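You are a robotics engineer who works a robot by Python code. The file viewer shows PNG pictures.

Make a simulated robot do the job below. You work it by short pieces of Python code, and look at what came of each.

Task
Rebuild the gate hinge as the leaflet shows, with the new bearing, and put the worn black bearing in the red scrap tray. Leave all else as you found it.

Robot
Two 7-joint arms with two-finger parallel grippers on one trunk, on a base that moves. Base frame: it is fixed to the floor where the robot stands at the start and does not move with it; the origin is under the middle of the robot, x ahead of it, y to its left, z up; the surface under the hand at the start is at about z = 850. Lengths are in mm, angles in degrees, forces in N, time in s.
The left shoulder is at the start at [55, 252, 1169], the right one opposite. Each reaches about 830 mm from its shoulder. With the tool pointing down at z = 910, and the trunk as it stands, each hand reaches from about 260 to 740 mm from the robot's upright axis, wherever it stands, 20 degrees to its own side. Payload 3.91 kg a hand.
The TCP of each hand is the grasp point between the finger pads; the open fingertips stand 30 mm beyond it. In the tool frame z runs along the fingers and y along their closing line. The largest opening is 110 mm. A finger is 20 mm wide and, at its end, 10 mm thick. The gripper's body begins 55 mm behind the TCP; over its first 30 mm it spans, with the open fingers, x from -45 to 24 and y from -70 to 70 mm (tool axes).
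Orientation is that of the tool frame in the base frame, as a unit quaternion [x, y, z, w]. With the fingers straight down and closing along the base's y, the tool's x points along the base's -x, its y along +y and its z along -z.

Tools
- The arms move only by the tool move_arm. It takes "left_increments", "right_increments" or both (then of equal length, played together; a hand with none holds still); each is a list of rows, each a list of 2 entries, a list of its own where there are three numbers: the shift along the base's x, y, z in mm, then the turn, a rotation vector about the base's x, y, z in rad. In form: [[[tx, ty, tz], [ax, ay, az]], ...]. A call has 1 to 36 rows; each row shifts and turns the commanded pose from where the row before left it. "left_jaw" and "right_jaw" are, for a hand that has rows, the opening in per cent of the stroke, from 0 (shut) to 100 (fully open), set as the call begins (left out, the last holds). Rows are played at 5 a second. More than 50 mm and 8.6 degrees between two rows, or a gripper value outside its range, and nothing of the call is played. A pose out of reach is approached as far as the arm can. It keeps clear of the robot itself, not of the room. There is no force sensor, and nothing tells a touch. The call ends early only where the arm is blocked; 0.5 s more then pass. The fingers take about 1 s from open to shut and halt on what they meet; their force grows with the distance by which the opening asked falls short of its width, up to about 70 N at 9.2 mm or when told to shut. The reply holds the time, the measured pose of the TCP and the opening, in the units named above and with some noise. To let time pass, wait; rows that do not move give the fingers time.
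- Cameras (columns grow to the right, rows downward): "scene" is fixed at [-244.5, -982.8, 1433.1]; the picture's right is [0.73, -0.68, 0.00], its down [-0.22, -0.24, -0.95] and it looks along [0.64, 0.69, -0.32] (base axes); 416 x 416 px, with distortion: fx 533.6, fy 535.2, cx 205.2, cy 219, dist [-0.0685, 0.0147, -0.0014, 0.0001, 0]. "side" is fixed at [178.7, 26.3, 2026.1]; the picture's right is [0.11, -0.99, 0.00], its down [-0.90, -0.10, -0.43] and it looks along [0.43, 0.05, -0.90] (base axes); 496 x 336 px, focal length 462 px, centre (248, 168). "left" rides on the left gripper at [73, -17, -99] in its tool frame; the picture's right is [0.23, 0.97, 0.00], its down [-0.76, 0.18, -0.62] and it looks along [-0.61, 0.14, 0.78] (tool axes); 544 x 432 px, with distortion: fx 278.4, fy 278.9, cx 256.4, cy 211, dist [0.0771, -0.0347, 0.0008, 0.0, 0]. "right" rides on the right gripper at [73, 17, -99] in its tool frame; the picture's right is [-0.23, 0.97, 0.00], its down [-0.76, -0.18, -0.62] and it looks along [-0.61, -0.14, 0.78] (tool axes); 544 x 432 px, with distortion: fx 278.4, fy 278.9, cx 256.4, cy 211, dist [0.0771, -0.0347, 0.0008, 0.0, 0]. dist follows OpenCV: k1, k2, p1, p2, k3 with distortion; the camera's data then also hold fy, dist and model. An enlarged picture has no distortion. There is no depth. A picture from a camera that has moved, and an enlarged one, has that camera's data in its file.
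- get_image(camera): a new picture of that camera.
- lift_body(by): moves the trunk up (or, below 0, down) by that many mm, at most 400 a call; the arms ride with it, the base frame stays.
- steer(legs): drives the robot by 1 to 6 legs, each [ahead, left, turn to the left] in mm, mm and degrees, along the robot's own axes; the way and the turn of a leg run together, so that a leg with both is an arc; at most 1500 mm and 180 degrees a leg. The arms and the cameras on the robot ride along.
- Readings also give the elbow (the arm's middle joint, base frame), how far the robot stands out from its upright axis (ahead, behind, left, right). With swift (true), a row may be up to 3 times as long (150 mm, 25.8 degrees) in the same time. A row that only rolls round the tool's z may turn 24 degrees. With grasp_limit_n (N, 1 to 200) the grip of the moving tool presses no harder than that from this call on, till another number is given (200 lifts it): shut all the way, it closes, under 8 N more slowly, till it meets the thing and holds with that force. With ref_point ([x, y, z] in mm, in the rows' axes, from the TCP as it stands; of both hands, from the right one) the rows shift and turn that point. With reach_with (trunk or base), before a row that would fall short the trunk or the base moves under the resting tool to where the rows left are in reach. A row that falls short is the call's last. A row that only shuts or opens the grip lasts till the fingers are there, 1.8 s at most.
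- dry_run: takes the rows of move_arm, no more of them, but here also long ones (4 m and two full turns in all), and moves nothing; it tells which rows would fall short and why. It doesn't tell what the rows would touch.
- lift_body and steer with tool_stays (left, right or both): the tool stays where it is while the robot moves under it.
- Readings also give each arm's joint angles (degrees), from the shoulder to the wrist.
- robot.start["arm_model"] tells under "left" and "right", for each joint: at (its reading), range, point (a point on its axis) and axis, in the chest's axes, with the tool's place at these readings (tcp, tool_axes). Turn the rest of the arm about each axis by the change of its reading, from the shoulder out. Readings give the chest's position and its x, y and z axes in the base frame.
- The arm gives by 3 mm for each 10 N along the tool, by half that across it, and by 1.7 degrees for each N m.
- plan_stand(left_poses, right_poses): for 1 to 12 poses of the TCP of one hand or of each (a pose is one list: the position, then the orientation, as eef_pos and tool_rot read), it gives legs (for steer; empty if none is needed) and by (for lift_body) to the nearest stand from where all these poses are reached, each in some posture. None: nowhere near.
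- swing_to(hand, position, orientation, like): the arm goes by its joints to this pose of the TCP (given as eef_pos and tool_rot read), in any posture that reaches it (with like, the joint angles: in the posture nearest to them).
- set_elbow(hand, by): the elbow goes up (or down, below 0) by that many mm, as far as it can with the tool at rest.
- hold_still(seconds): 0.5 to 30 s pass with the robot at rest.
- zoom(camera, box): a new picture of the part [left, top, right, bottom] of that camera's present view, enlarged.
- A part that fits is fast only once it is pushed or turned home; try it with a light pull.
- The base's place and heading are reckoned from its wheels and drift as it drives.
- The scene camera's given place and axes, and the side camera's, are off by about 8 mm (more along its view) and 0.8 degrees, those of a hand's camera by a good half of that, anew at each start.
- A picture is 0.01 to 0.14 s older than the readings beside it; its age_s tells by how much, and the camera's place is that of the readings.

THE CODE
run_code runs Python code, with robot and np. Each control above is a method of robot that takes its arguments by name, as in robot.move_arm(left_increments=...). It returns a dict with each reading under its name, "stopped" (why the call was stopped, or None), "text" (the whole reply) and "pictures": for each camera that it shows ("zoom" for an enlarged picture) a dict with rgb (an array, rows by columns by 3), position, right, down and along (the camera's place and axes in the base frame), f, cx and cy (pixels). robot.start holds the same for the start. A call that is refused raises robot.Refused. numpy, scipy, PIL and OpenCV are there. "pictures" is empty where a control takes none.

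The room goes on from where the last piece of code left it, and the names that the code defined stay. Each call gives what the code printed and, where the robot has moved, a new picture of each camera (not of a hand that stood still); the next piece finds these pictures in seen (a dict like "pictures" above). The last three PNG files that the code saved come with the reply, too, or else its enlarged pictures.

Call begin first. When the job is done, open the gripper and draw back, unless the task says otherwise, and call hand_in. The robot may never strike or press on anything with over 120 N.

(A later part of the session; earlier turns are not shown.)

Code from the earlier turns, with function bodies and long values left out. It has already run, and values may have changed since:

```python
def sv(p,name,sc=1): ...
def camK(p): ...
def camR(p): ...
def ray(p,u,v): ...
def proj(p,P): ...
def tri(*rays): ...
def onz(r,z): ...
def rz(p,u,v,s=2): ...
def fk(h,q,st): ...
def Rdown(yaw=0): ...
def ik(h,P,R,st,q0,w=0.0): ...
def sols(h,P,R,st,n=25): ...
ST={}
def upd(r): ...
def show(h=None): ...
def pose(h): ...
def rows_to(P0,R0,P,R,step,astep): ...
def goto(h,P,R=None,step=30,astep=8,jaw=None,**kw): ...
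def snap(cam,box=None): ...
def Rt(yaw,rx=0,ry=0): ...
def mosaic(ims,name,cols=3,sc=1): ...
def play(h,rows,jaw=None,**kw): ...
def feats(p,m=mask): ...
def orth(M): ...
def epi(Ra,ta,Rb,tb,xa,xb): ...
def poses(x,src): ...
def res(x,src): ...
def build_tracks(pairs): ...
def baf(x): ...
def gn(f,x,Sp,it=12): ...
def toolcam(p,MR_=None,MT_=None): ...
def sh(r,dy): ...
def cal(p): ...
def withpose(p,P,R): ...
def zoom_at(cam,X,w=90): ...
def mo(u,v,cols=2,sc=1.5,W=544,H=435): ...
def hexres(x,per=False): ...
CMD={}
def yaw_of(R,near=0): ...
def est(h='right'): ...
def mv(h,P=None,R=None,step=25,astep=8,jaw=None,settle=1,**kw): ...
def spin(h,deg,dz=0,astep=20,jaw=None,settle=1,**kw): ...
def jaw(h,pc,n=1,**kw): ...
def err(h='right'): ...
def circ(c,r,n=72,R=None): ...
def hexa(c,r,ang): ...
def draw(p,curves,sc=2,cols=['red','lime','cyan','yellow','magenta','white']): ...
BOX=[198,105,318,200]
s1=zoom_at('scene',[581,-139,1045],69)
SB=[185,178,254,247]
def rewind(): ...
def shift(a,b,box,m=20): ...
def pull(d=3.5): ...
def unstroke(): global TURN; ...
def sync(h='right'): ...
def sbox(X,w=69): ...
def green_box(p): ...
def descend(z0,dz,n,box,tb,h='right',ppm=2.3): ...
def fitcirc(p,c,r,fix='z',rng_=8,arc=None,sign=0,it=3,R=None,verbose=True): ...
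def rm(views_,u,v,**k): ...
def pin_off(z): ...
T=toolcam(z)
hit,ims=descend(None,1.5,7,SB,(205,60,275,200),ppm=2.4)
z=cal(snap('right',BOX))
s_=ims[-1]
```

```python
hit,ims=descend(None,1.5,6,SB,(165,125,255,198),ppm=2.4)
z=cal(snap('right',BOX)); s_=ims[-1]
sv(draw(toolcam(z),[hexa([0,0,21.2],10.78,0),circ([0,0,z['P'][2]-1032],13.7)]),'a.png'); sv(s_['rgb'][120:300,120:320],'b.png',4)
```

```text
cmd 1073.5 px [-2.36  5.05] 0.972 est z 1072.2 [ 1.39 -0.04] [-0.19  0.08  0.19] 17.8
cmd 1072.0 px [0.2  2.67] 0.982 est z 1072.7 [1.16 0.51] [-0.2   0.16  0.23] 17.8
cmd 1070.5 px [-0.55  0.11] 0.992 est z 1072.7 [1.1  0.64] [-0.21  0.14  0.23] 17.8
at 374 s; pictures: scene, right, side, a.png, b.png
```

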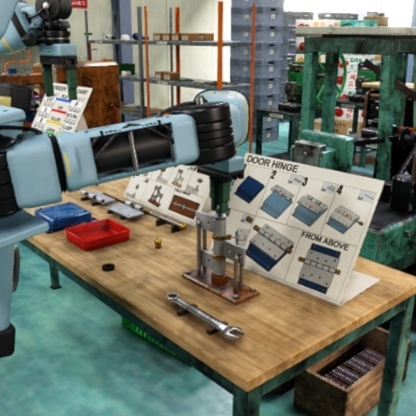

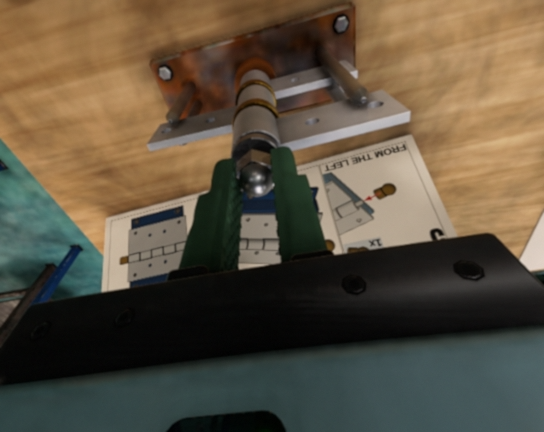

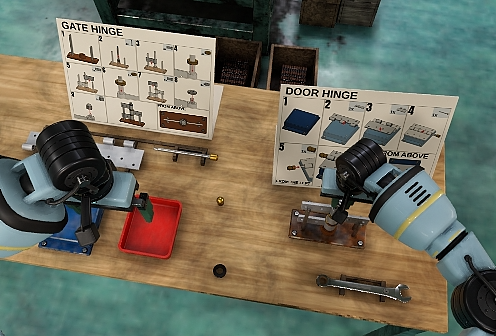

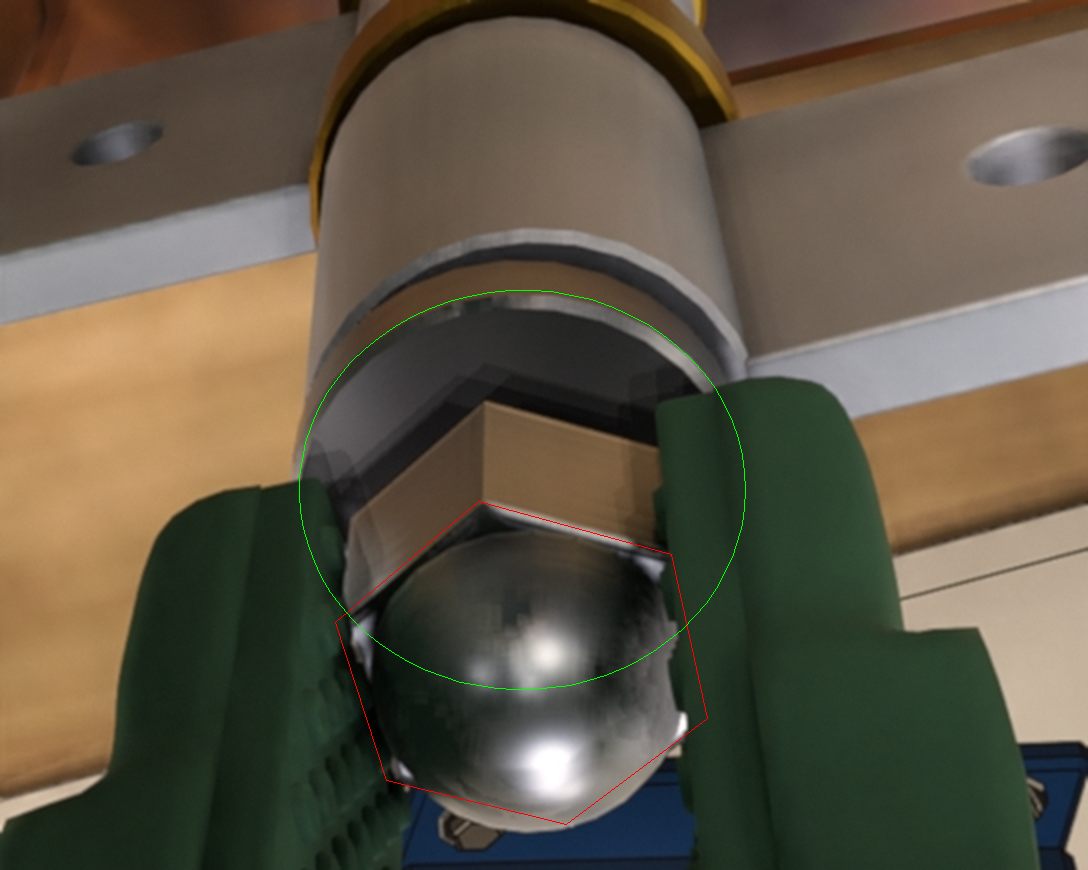

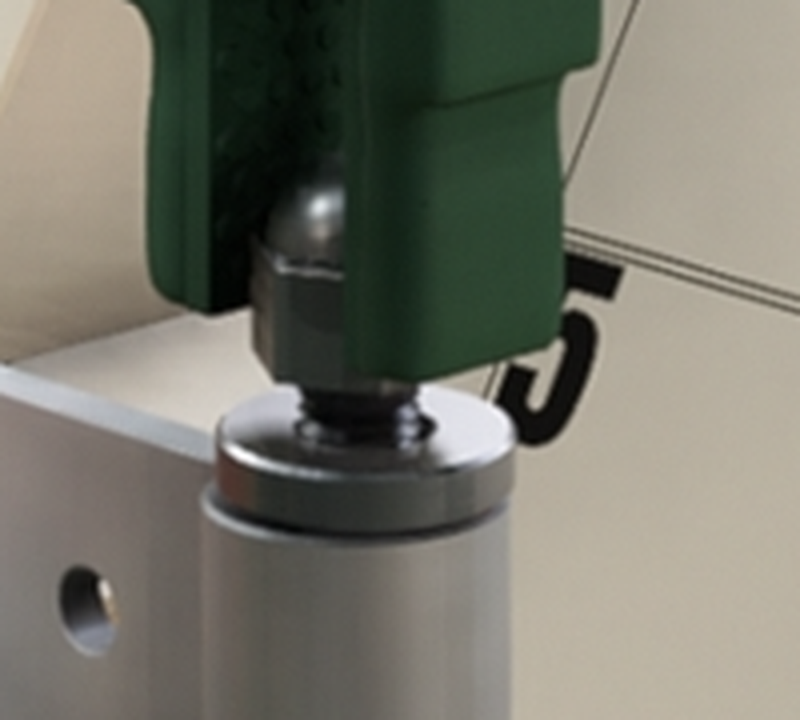

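```python
mv('right',CMD['right'][0]+[0.5,-0.3,0],settle=1)
sA0=snap('scene',SB); IN=0; ims=[sA0]
for k in range(5):
    r=spin('right',-60,dz=-1.75/6,astep=10,settle=1); IN+=60
    e=err(); print(IN,ST['right_width'],e,'z',round(CMD['right'][0][2]+e[2],1),ST['right_joint angles'][6])
    ims.append(snap('scene',SB))
    if abs(e[5])>1.5 or r.get('bad'): break
mosaic([p['rgb'][120:300,120:320] for p in ims],'a.png',3,2.7)
a=snap('scene',SB); mv('right',CMD['right'][0]+[0,0,4.5],settle=2); b=snap('scene',SB); print(shift(a,b,(150,110,275,195)),err())
mv('right',CMD['right'][0]-[0,0,3.0],settle=1)
mosaic([p['rgb'][120:300,120:320] for p in (a,b)],'b.png',2,3)
```

```text
60 17.8 [ 0.92  1.48  0.97  0.24  0.18 -0.11] z 1071.2 -71.4
120 17.8 [ 2.29 -0.31  0.86  0.38 -0.22 -0.23] z 1070.8 -11.3
180 17.8 [ 1.81 -0.28  1.01  0.13 -0.72 -0.19] z 1070.6 48.1
240 17.8 [ 1.26 -1.13  1.27 -0.24 -0.46 -0.27] z 1070.6 107.6
300 17.8 [ 0.14  0.42  0.44 -0.44 -0.03 -0.15] z 1069.5 166.7
(array([0.83, 0.07]), 0.994874894618988) [ 1.31  0.06 -4.11 -0.33  0.07 -0.13]
at 384 s; pictures: scene, right, side, a.png, b.png
```

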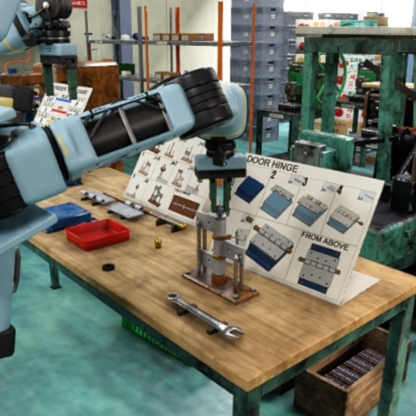

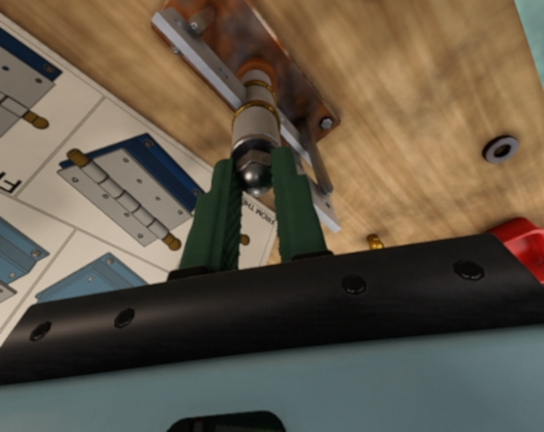

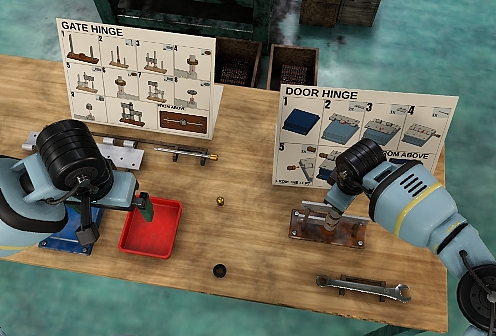

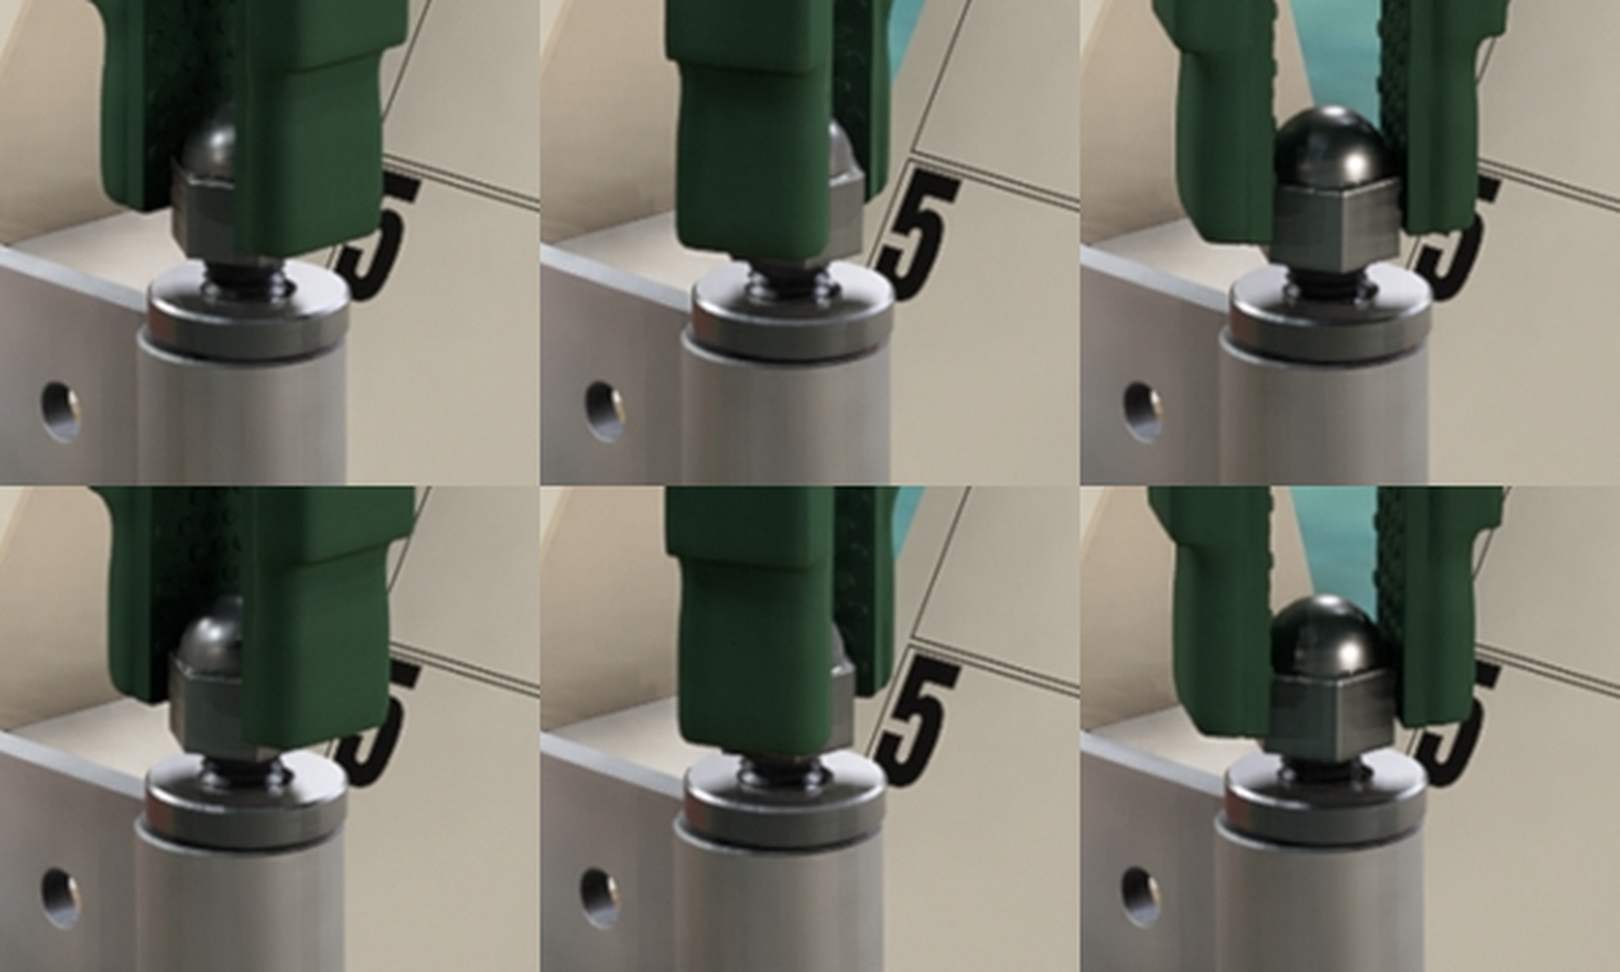

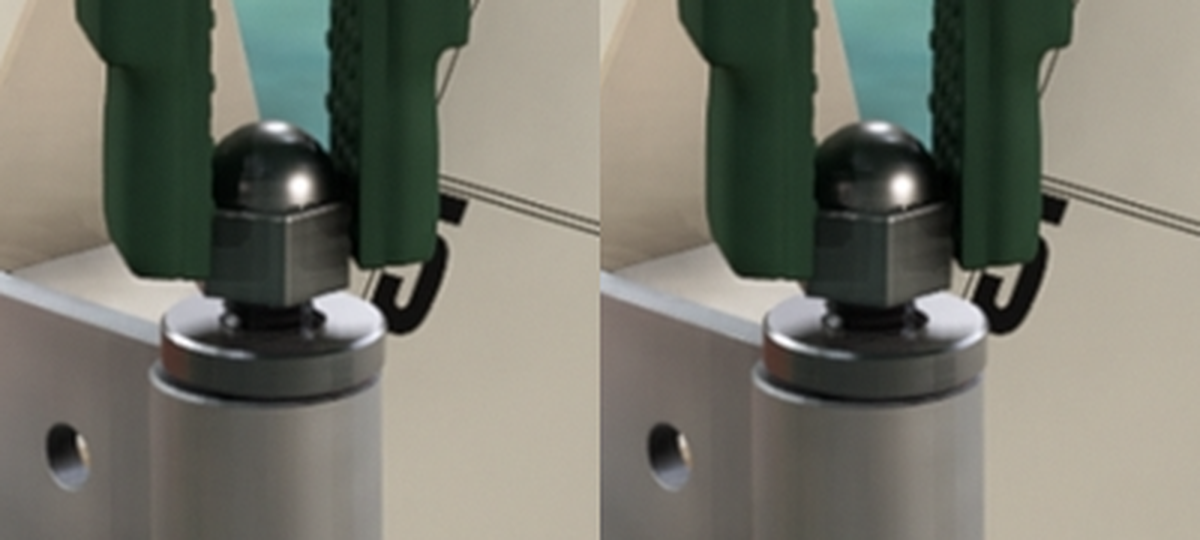

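```python
def regrip(zt,yaw=None):
    jaw('right',36,1)
    y0=yaw_of(CMD['right'][1],-200)
    spin('right',(-2.8 if yaw is None else yaw)-y0,astep=22)
    mv('right',None,Rt(-2.8 if yaw is None else yaw))
    e=sync()
    mv('right',[573.1,-135.0,zt],step=3,settle=1)
    z=cal(snap('right',BOX))
    jaw('right',0,1); e=err(); print('regrip',ST['right_width'],e,CMD['right'][0]+e[:3]); return z
def turn_in(steps,lim=1.0):
    global IN
    for d in steps:
        r=spin('right',-d,dz=-1.75*d/360,astep=10 if d>20 else 4,settle=1); IN+=d
        e=err(); print(IN,ST['right_width'],e,'z',round(CMD['right'][0][2]+e[2],1),ST['right_joint angles'][6])
        if abs(e[5])>lim or ST['right_width']>18.8 or r.get('bad'): return True
    return False
hs=[];ims=[]
for k in range(2):
    hs.append(regrip(1069.5-1.46*k))
    stop=turn_in([100,100,100]); ims.append(snap('scene',SB))
    if stop: break
mosaic([draw(toolcam(z),[hexa([0,0,21.2],10.78,0)],1.5) for z in hs],'a.png',2); mosaic([p['rgb'][120:300,120:320] for p in ims],'b.png',2,3)
```

```text
regrip 17.7 [ 2.25 -0.52  1.13  0.02 -0.05 -0.1 ] [ 575.35 -135.52 1070.63]
400 17.7 [ 1.17 -0.89 -0.27 -0.31  0.2  -0.13] z 1068.7 -31.9
500 17.7 [ 0.89  0.71  0.87 -0.19  0.12 -0.3 ] z 1069.4 67.7
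600 17.7 [ 1.19 -0.21  1.16 -0.17  0.26  0.08] z 1069.2 165.7
regrip 17.8 [1.81 0.26 1.09 0.05 0.24 0.16] [ 574.91 -134.74 1069.13]
700 17.8 [ 1.37  0.11 -0.21 -0.19  0.03 -0.24] z 1067.3 -31.5
800 17.8 [ 1.53  0.02  0.32 -0.18  0.12 -0.04] z 1067.4 67.2
900 17.8 [ 1.39 -0.92  0.51 -0.2   0.42 -0.09] z 1067.1 165.3
at 411 s; pictures: scene, right, side, a.png, b.png
```

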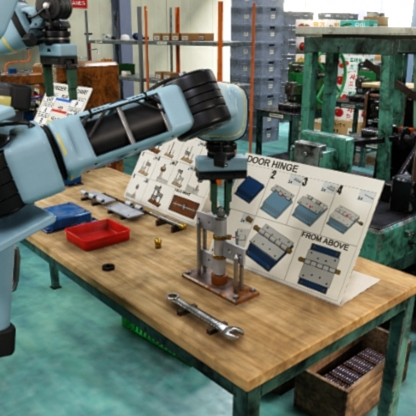

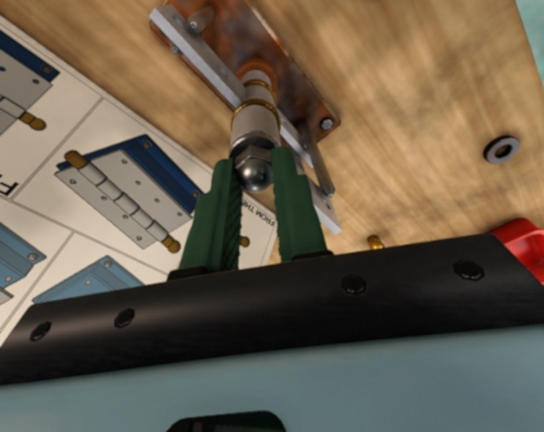

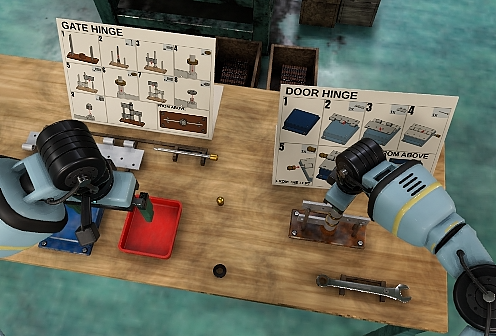

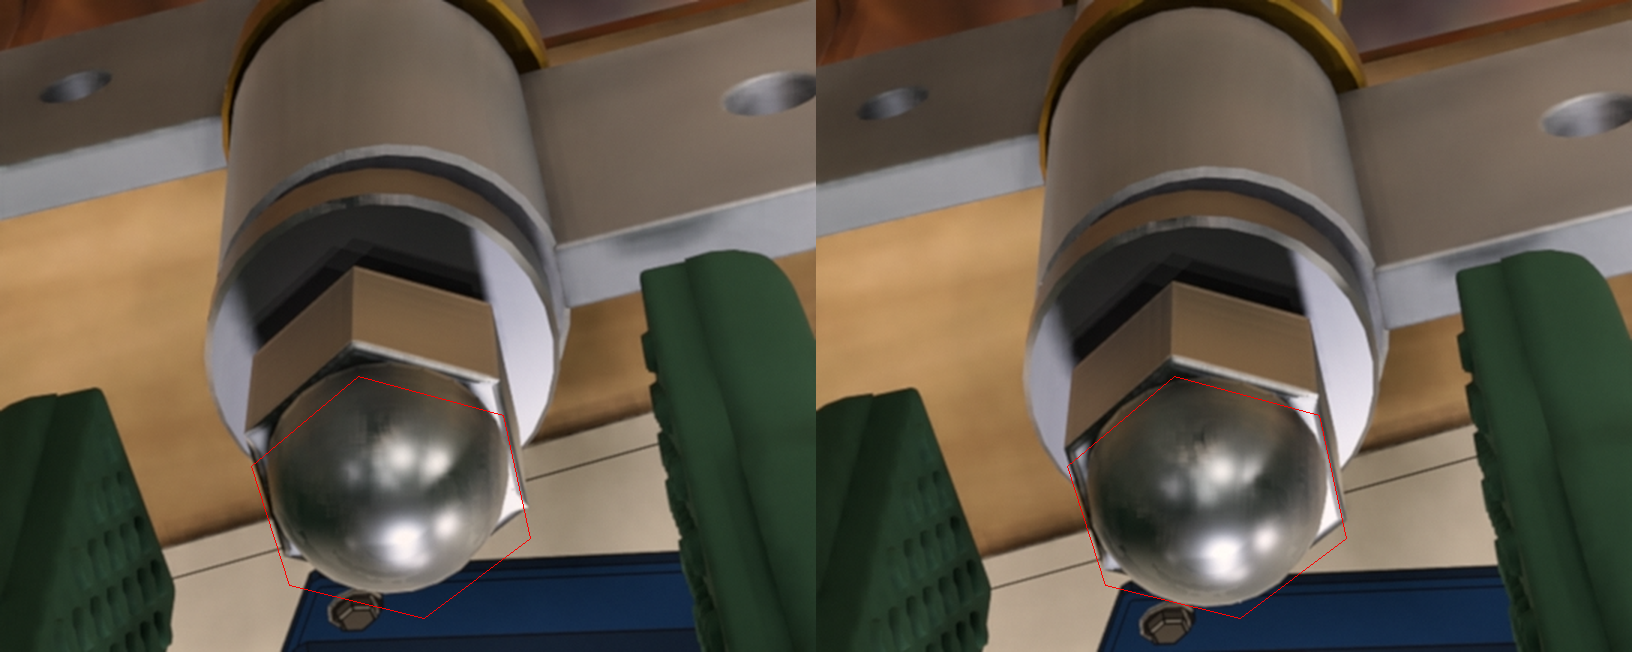

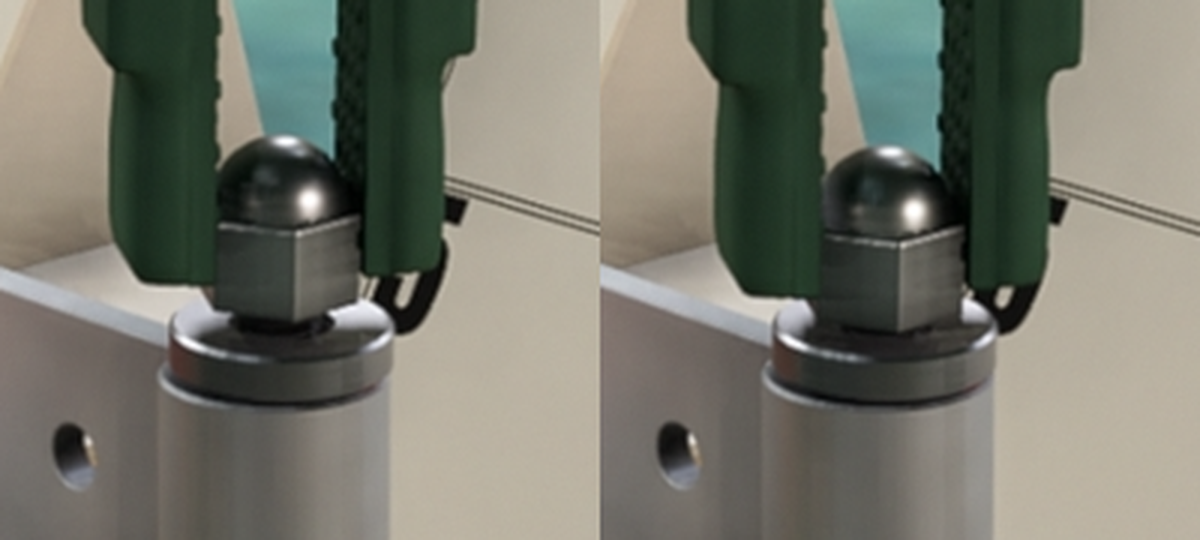

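```python
def regrip(d,yaw=-2.8):
    jaw('right',36,1)
    y0=yaw_of(CMD['right'][1],-200)
    spin('right',yaw-y0,astep=22)
    mv('right',CMD['right'][0]+d,Rt(yaw),step=3,settle=1)
    z=cal(snap('right',BOX))
    jaw('right',0,1); e=err(); print('regrip',ST['right_width'],e,CMD['right'][0]+e[:3]); return z
hs=[regrip([-1.3,0,-1.2])]
stop=turn_in([100,80,60,30,30]); ims=[snap('scene',SB)]
mosaic([draw(toolcam(z),[hexa([0,0,21.2],10.78,0)],1.5) for z in hs],'a.png',1); mosaic([p['rgb'][120:300,120:320] for p in ims],'b.png',1,3)
```

```text
regrip 17.7 [ 0.5   0.06  1.37  0.14  0.13 -0.09] [ 572.3  -134.94 1066.75]
1000 17.7 [ 1.72 -0.26  1.37  0.05 -0.08  0.11] z 1066.3 -31.5
1080 17.7 [ 0.89 -0.13  1.32 -0.06 -0.1  -0.03] z 1065.8 48.0
1140 17.7 [ 1.45 -0.44  1.52 -0.25  0.13 -0.1 ] z 1065.7 107.4
1170 17.7 [ 1.17 -0.22  2.19 -0.11  0.22 -0.25] z 1066.3 136.9
1200 17.7 [ 1.22 -1.    1.81  0.12  0.23  0.  ] z 1065.7 166.2
at 426 s; pictures: scene, side, a.png, b.png
```

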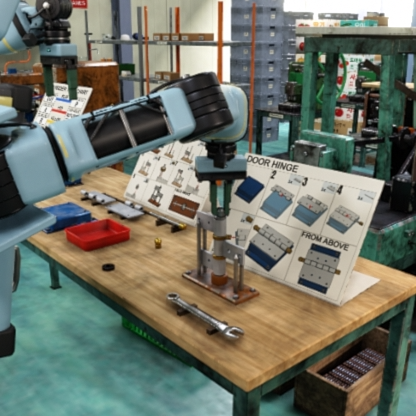

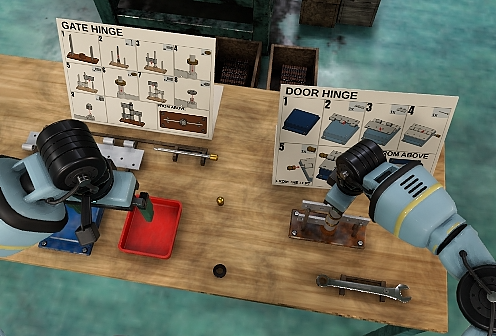

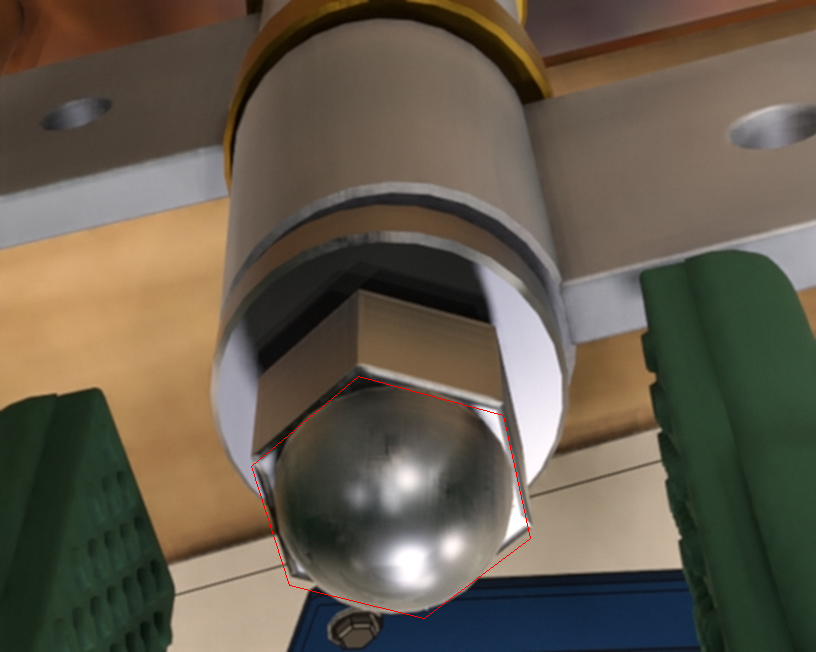

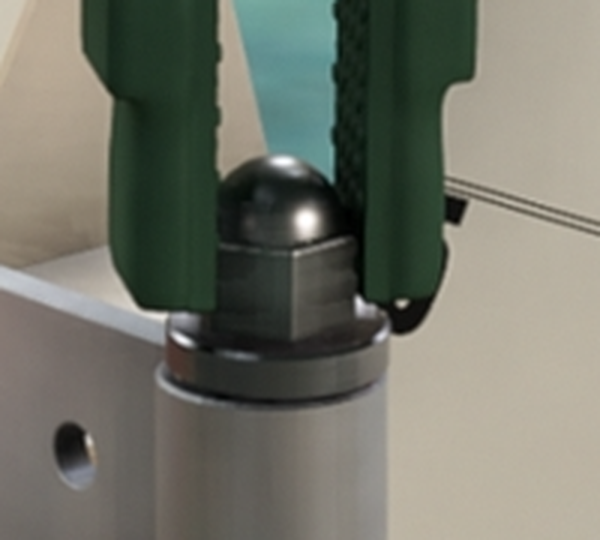

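```python
hs=[regrip([0,0,-0.6])]
stop=turn_in([60,40,20]+[10]*18,lim=0.9); ims=[snap('scene',SB)]; hs.append(cal(snap('right',BOX)))
mosaic([draw(toolcam(z),[hexa([0,0,21.2],10.78,0)],1.5) for z in hs],'a.png',2); mosaic([p['rgb'][120:300,120:320] for p in ims],'b.png',1,3)
```

```text
regrip 17.8 [ 0.34 -0.57  4.16  0.1   0.1  -0.19] [ 572.14 -135.57 1067.48]
1260 17.8 [ 1.1  -0.18  4.57  0.16  0.01  0.02] z 1067.6 -71.2
1300 17.8 [ 0.96 -0.52  4.08  0.22 -0.01  0.  ] z 1066.9 -31.6
1320 17.8 [ 1.51 -0.04  4.1   0.04 -0.05  0.19] z 1066.8 -11.8
1330 17.8 [ 1.33 -0.59  3.87 -0.06 -0.13  0.34] z 1066.6 -1.9
1340 17.8 [ 1.75 -0.02  4.83 -0.03 -0.16  0.1 ] z 1067.5 8.1
1350 17.8 [ 1.7   0.02  4.06 -0.06 -0.15  0.29] z 1066.7 17.8
1360 17.8 [ 2.32  0.01  4.53 -0.11 -0.09  0.17] z 1067.1 28.0
1370 17.8 [ 1.84  0.48  4.08 -0.03 -0.02  0.41] z 1066.6 37.6
1380 17.8 [ 1.99 -0.32  4.08 -0.19 -0.19  0.22] z 1066.5 48.0
1390 17.8 [ 1.64 -0.16  4.14 -0.19 -0.13  0.  ] z 1066.5 58.0
1400 17.8 [ 1.97 -0.73  4.34 -0.1  -0.07  0.19] z 1066.7 67.6
1410 17.8 [ 2.35 -0.71  4.61 -0.24  0.02  0.38] z 1066.9 77.3
1420 17.8 [ 1.89  0.12  3.88 -0.11  0.02  0.59] z 1066.1 87.0
1430 17.8 [ 2.   -0.79  4.16 -0.05  0.05  0.61] z 1066.4 96.7
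1440 17.8 [ 2.35 -0.07  4.24 -0.04  0.16  0.88] z 1066.4 106.3
1450 17.8 [ 1.93 -0.41  4.09 -0.13  0.1   0.96] z 1066.2 116.3
at 448 s; pictures: scene, right, side, a.png, b.png
```

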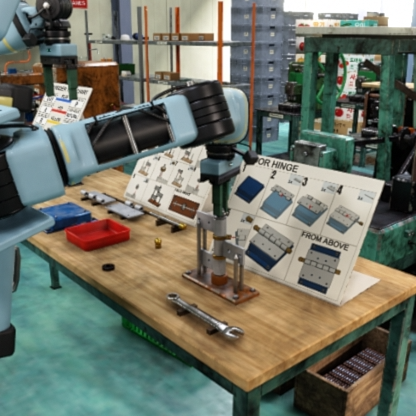

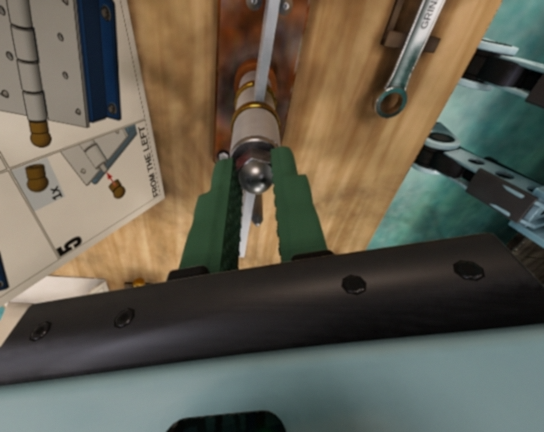

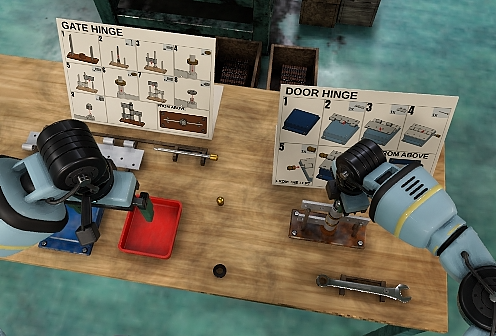

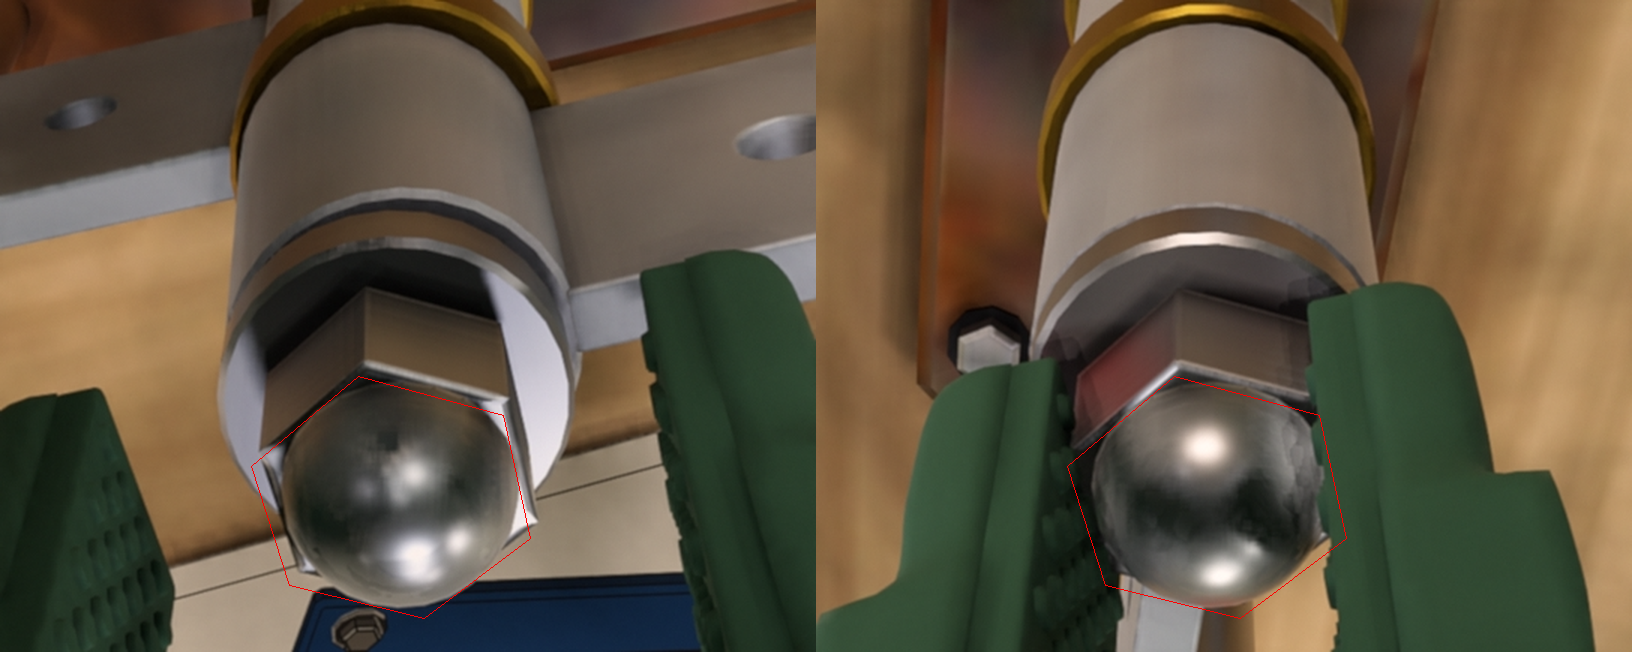

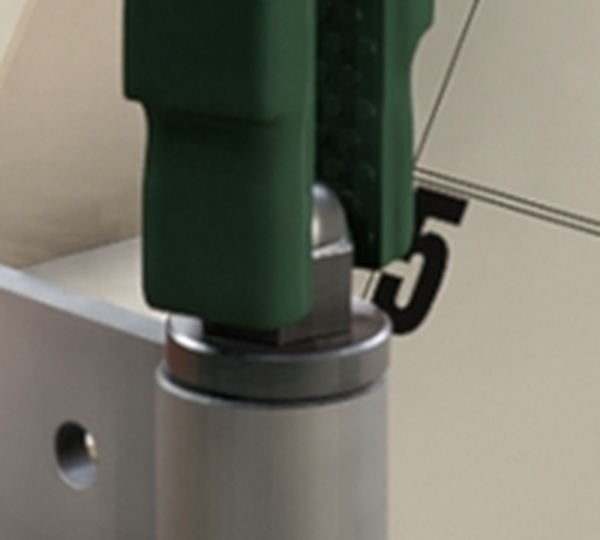

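```python
for k in range(7):
    r=spin('right',-6,dz=-0.03,astep=3,settle=2); IN+=6
    e=err(); print(IN,ST['right_width'],e,ST['right_joint angles'][6])
    if e[5]>1.7 or ST['right_width']>18.4 or r.get('bad') or ST['right_joint angles'][6]>162: break
z=cal(snap('right',BOX)); sv(draw(toolcam(z),[hexa([0,0,21.2],10.78,0)],1.5),'a.png')
```

```text
1456 17.8 [ 1.6  -0.1   4.39 -0.18  0.06  0.62] 122.7
1462 17.8 [ 1.95  0.04  4.43 -0.17  0.07  0.7 ] 128.4
1468 17.8 [ 1.37  0.23  4.31 -0.32  0.15  0.81] 134.2
1474 17.8 [ 1.28  0.18  3.9  -0.21  0.23  0.69] 140.1
1480 17.8 [ 1.78 -0.13  4.13 -0.13  0.31  1.03] 145.6
1486 17.8 [ 1.42 -0.1   3.86 -0.04  0.39  0.93] 151.5
1492 17.8 [ 1.55 -0.93  3.94 -0.16  0.22  1.1 ] 157.4
at 455 s; pictures: scene, right, side, a.png
```

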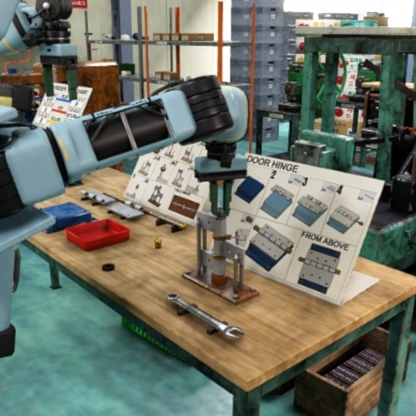

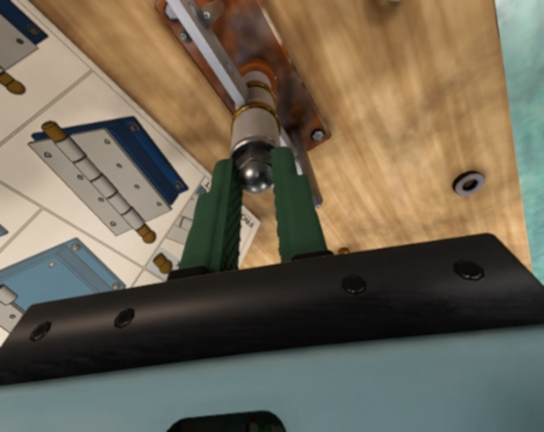

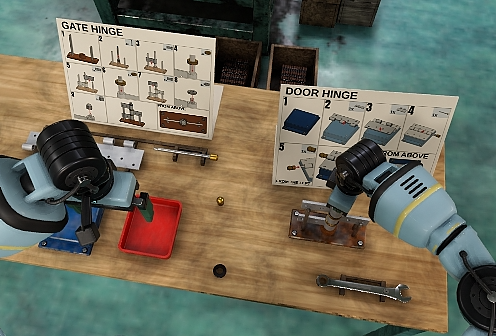

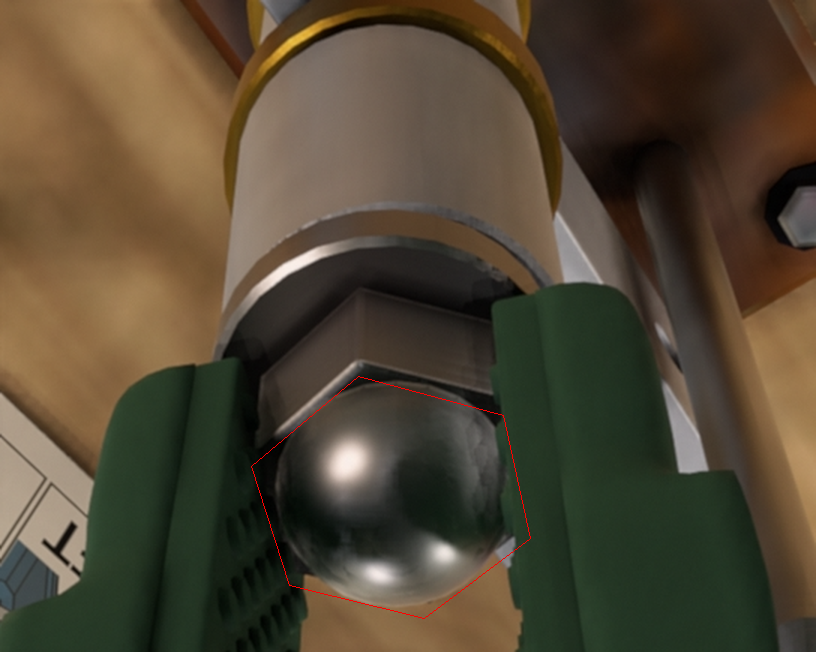

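```python
jaw('right',38,2); print(err())
s9=zoom_at('scene',[581,-139,1045],69)
print('static',shift(s1,s9,(310,300,380,340)),'dome',shift(s1,s9,(190,168,244,200),m=8),'washer',shift(s1,s9,(178,232,252,256),m=8),'knuckle',shift(s1,s9,(172,240,256,275),m=8))
mosaic([p['rgb'][150:290,140:290] for p in (s1,s9)],'a.png',2,5.4)
```

```text
[ 1.67 -0.91  4.51 -0.14  0.18  0.14]
static (array([-0.01, -0.02]), 0.998120129108429) dome (array([ 0.25, -0.17]), 0.8765930533409119) washer (array([ 1.01, -0.16]), 0.9401811957359314) knuckle (array([ 0.57, -0.38]), 0.9671280980110168)
at 456 s; pictures: scene, right, side, a.png
```

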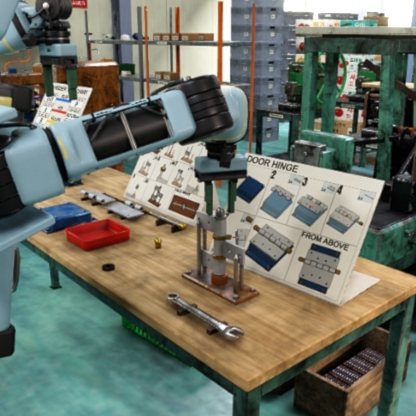

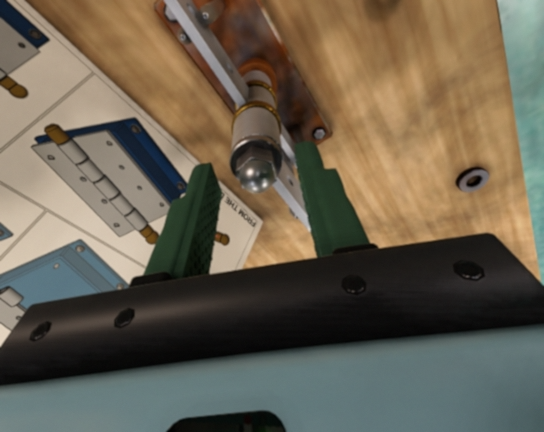

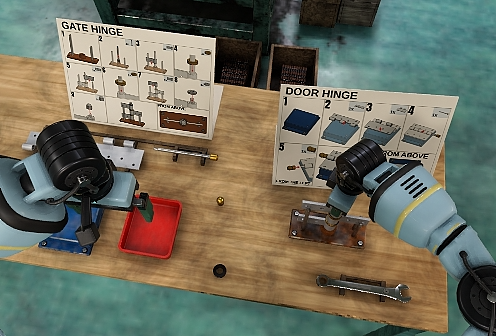

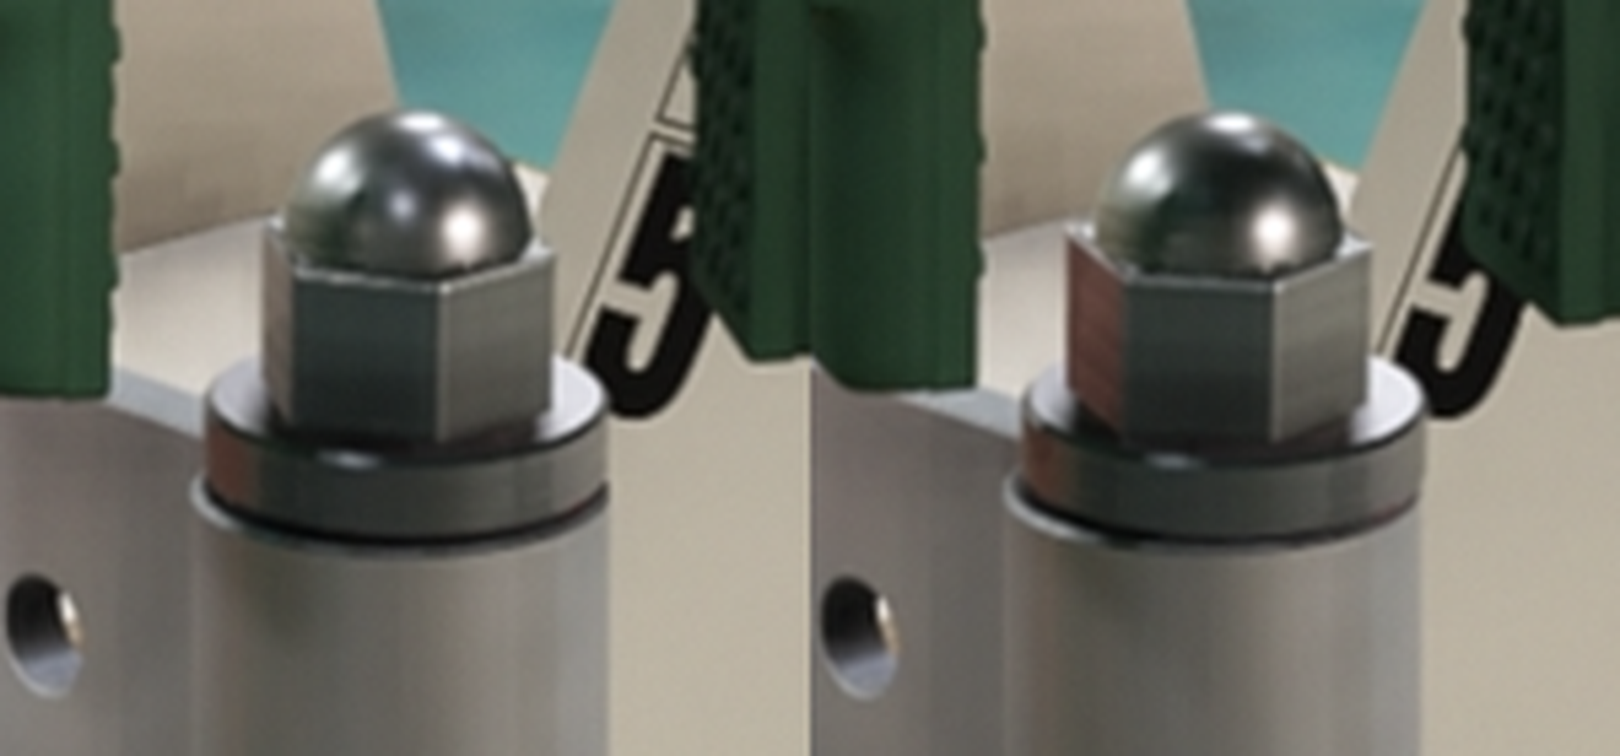

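```python
yw=yaw_of(CMD['right'][1],-290); print(yw)
spin('right',181.0,astep=22); mv('right',CMD['right'][0]+[0,0,-2.0],step=2,settle=2); print(err())
z0=cal(snap('right',BOX))
jaw('right',0,2); e0=err(); print(ST['right_width'],e0,CMD['right'][0]+e0[:3]); IN=1491
for k in range(12):
    r=spin('right',-4,dz=-0.02,astep=2,settle=2); IN+=4
    e=err(); print(IN,ST['right_width'],e,ST['right_joint angles'][6])
    if e[5]>1.8 or ST['right_width']>18.4 or r.get('bad'): break
z=cal(snap('right',BOX)); mosaic([draw(toolcam(q),[hexa([0,0,21.2],10.78,0)],1.5) for q in (z0,z)],'a.png',2)
```

```text
-294.79999999999995
[ 2.08 -0.23  5.    0.17  0.15 -0.03]
17.7 [1.63 0.08 5.01 0.16 0.17 0.  ] [ 573.43 -134.92 1064.91]
1495 17.7 [0.97 0.19 4.66 0.06 0.02 1.22] -18.0
1499 17.7 [ 1.69 -0.01  4.51  0.16  0.08  1.38] -14.2
1503 17.7 [ 1.34 -0.17  5.15  0.17  0.02  1.28] -10.1
1507 17.7 [ 1.89 -0.99  4.12  0.19  0.06  1.14] -6.0
1511 17.7 [ 1.05 -0.56  4.23  0.07 -0.11  1.45] -2.2
1515 18.0 [ 1.16 -0.58  4.51  0.02 -0.04  1.33] 2.0
1519 18.0 [ 1.3  -0.5   4.84  0.09 -0.07  1.47] 5.8
1523 18.2 [ 1.18 -0.14  4.69  0.1  -0.08  1.6 ] 9.5
1527 18.2 [ 1.85 -0.28  4.76  0.12 -0.02  1.8 ] 13.3
1531 18.4 [ 2.41 -0.42  4.45  0.11  0.18  1.61] 17.2
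1535 18.6 [ 1.37 -0.12  4.83  0.09 -0.17  1.59] 21.6
at 470 s; pictures: scene, right, side, a.png
```

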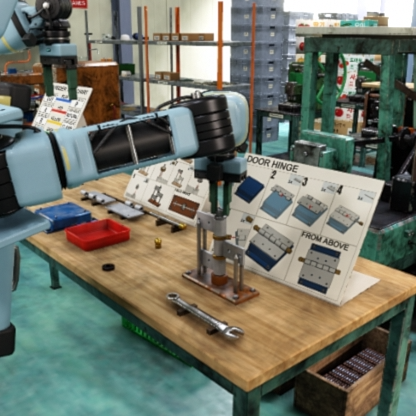

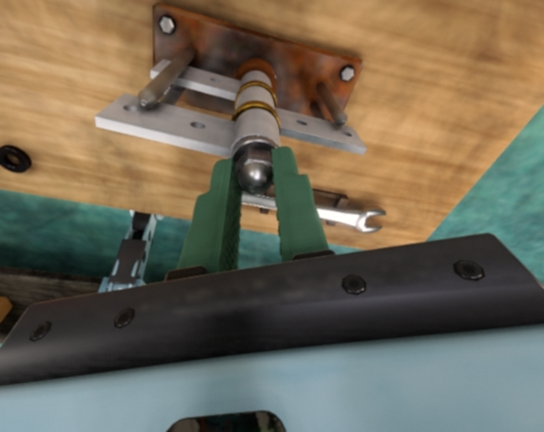

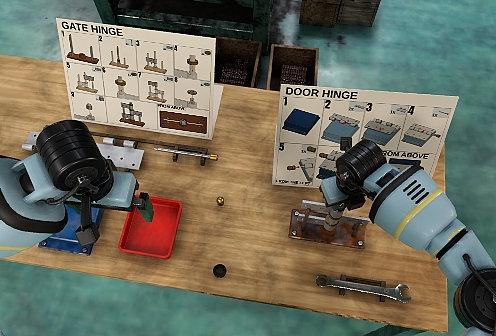

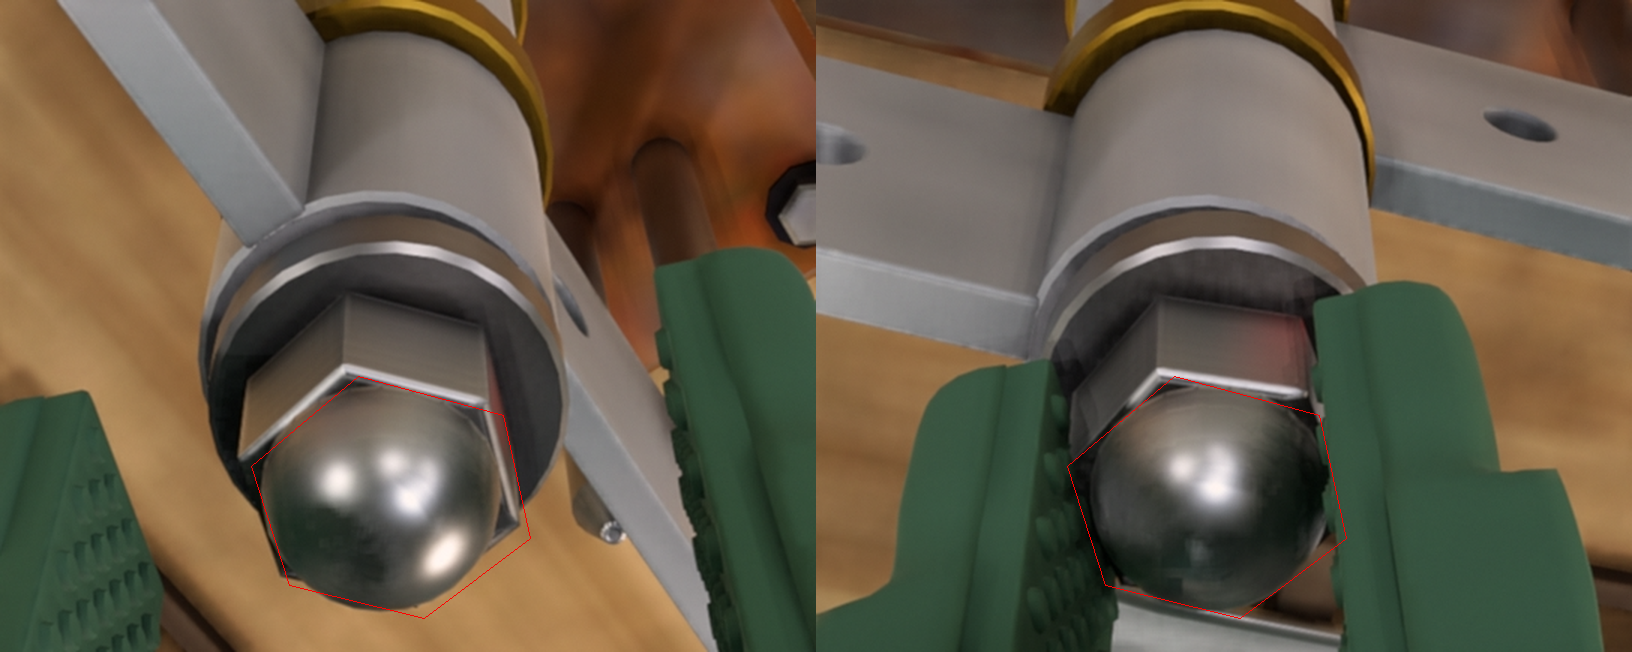

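```python
spin('right',2,astep=2)
jaw('right',45,2)
mv('right',CMD['right'][0]+[0,0,25],step=8); mv('right',CMD['right'][0]+[0,0,50],step=20,jaw=100)
mv('right',[480,-330,1180],Rt(-20))
hinge_done=snap('scene',[170,190,270,320])
upd(robot.hold_still(seconds=.5)); show()
CMD['left']=[pose('left')[0],Rt(0)]
P0,R0=CMD['left']
print(robot.dry_run(left_increments=rows_to(P0,R0,[428.6,131.7,1000],Rt(0),40,8)+[[[0,0,-118],[0,0,0]],[[0,0,100],[0,0,0]],[[100,185,0],[0,0,0]],[[0,0,-95],[0,0,0]]])['text'])
sv(hinge_done,'a.png',2)
```

```text
left [415.9, 287.2, 1305.7] [0.001, 1.0, -0.001, -0.001] w 110.3 [126.9, 49.7, -81.7, 96.1, -68.4, 115.3, -127.4]
right [481.4, -330.5, 1185.1] [0.173, 0.985, -0.001, -0.004] w 110.0 [119.3, 53.0, -94.1, 91.8, -78.4, 100.4, -120.6]
chest [-3.3, 0.3, 1248.8] [0.9818, 0.0, -0.1901] t 478.8 [2.5, -2.5, 0.0]
every row is in reach
at 479 s; pictures: scene, right, side, a.png
```

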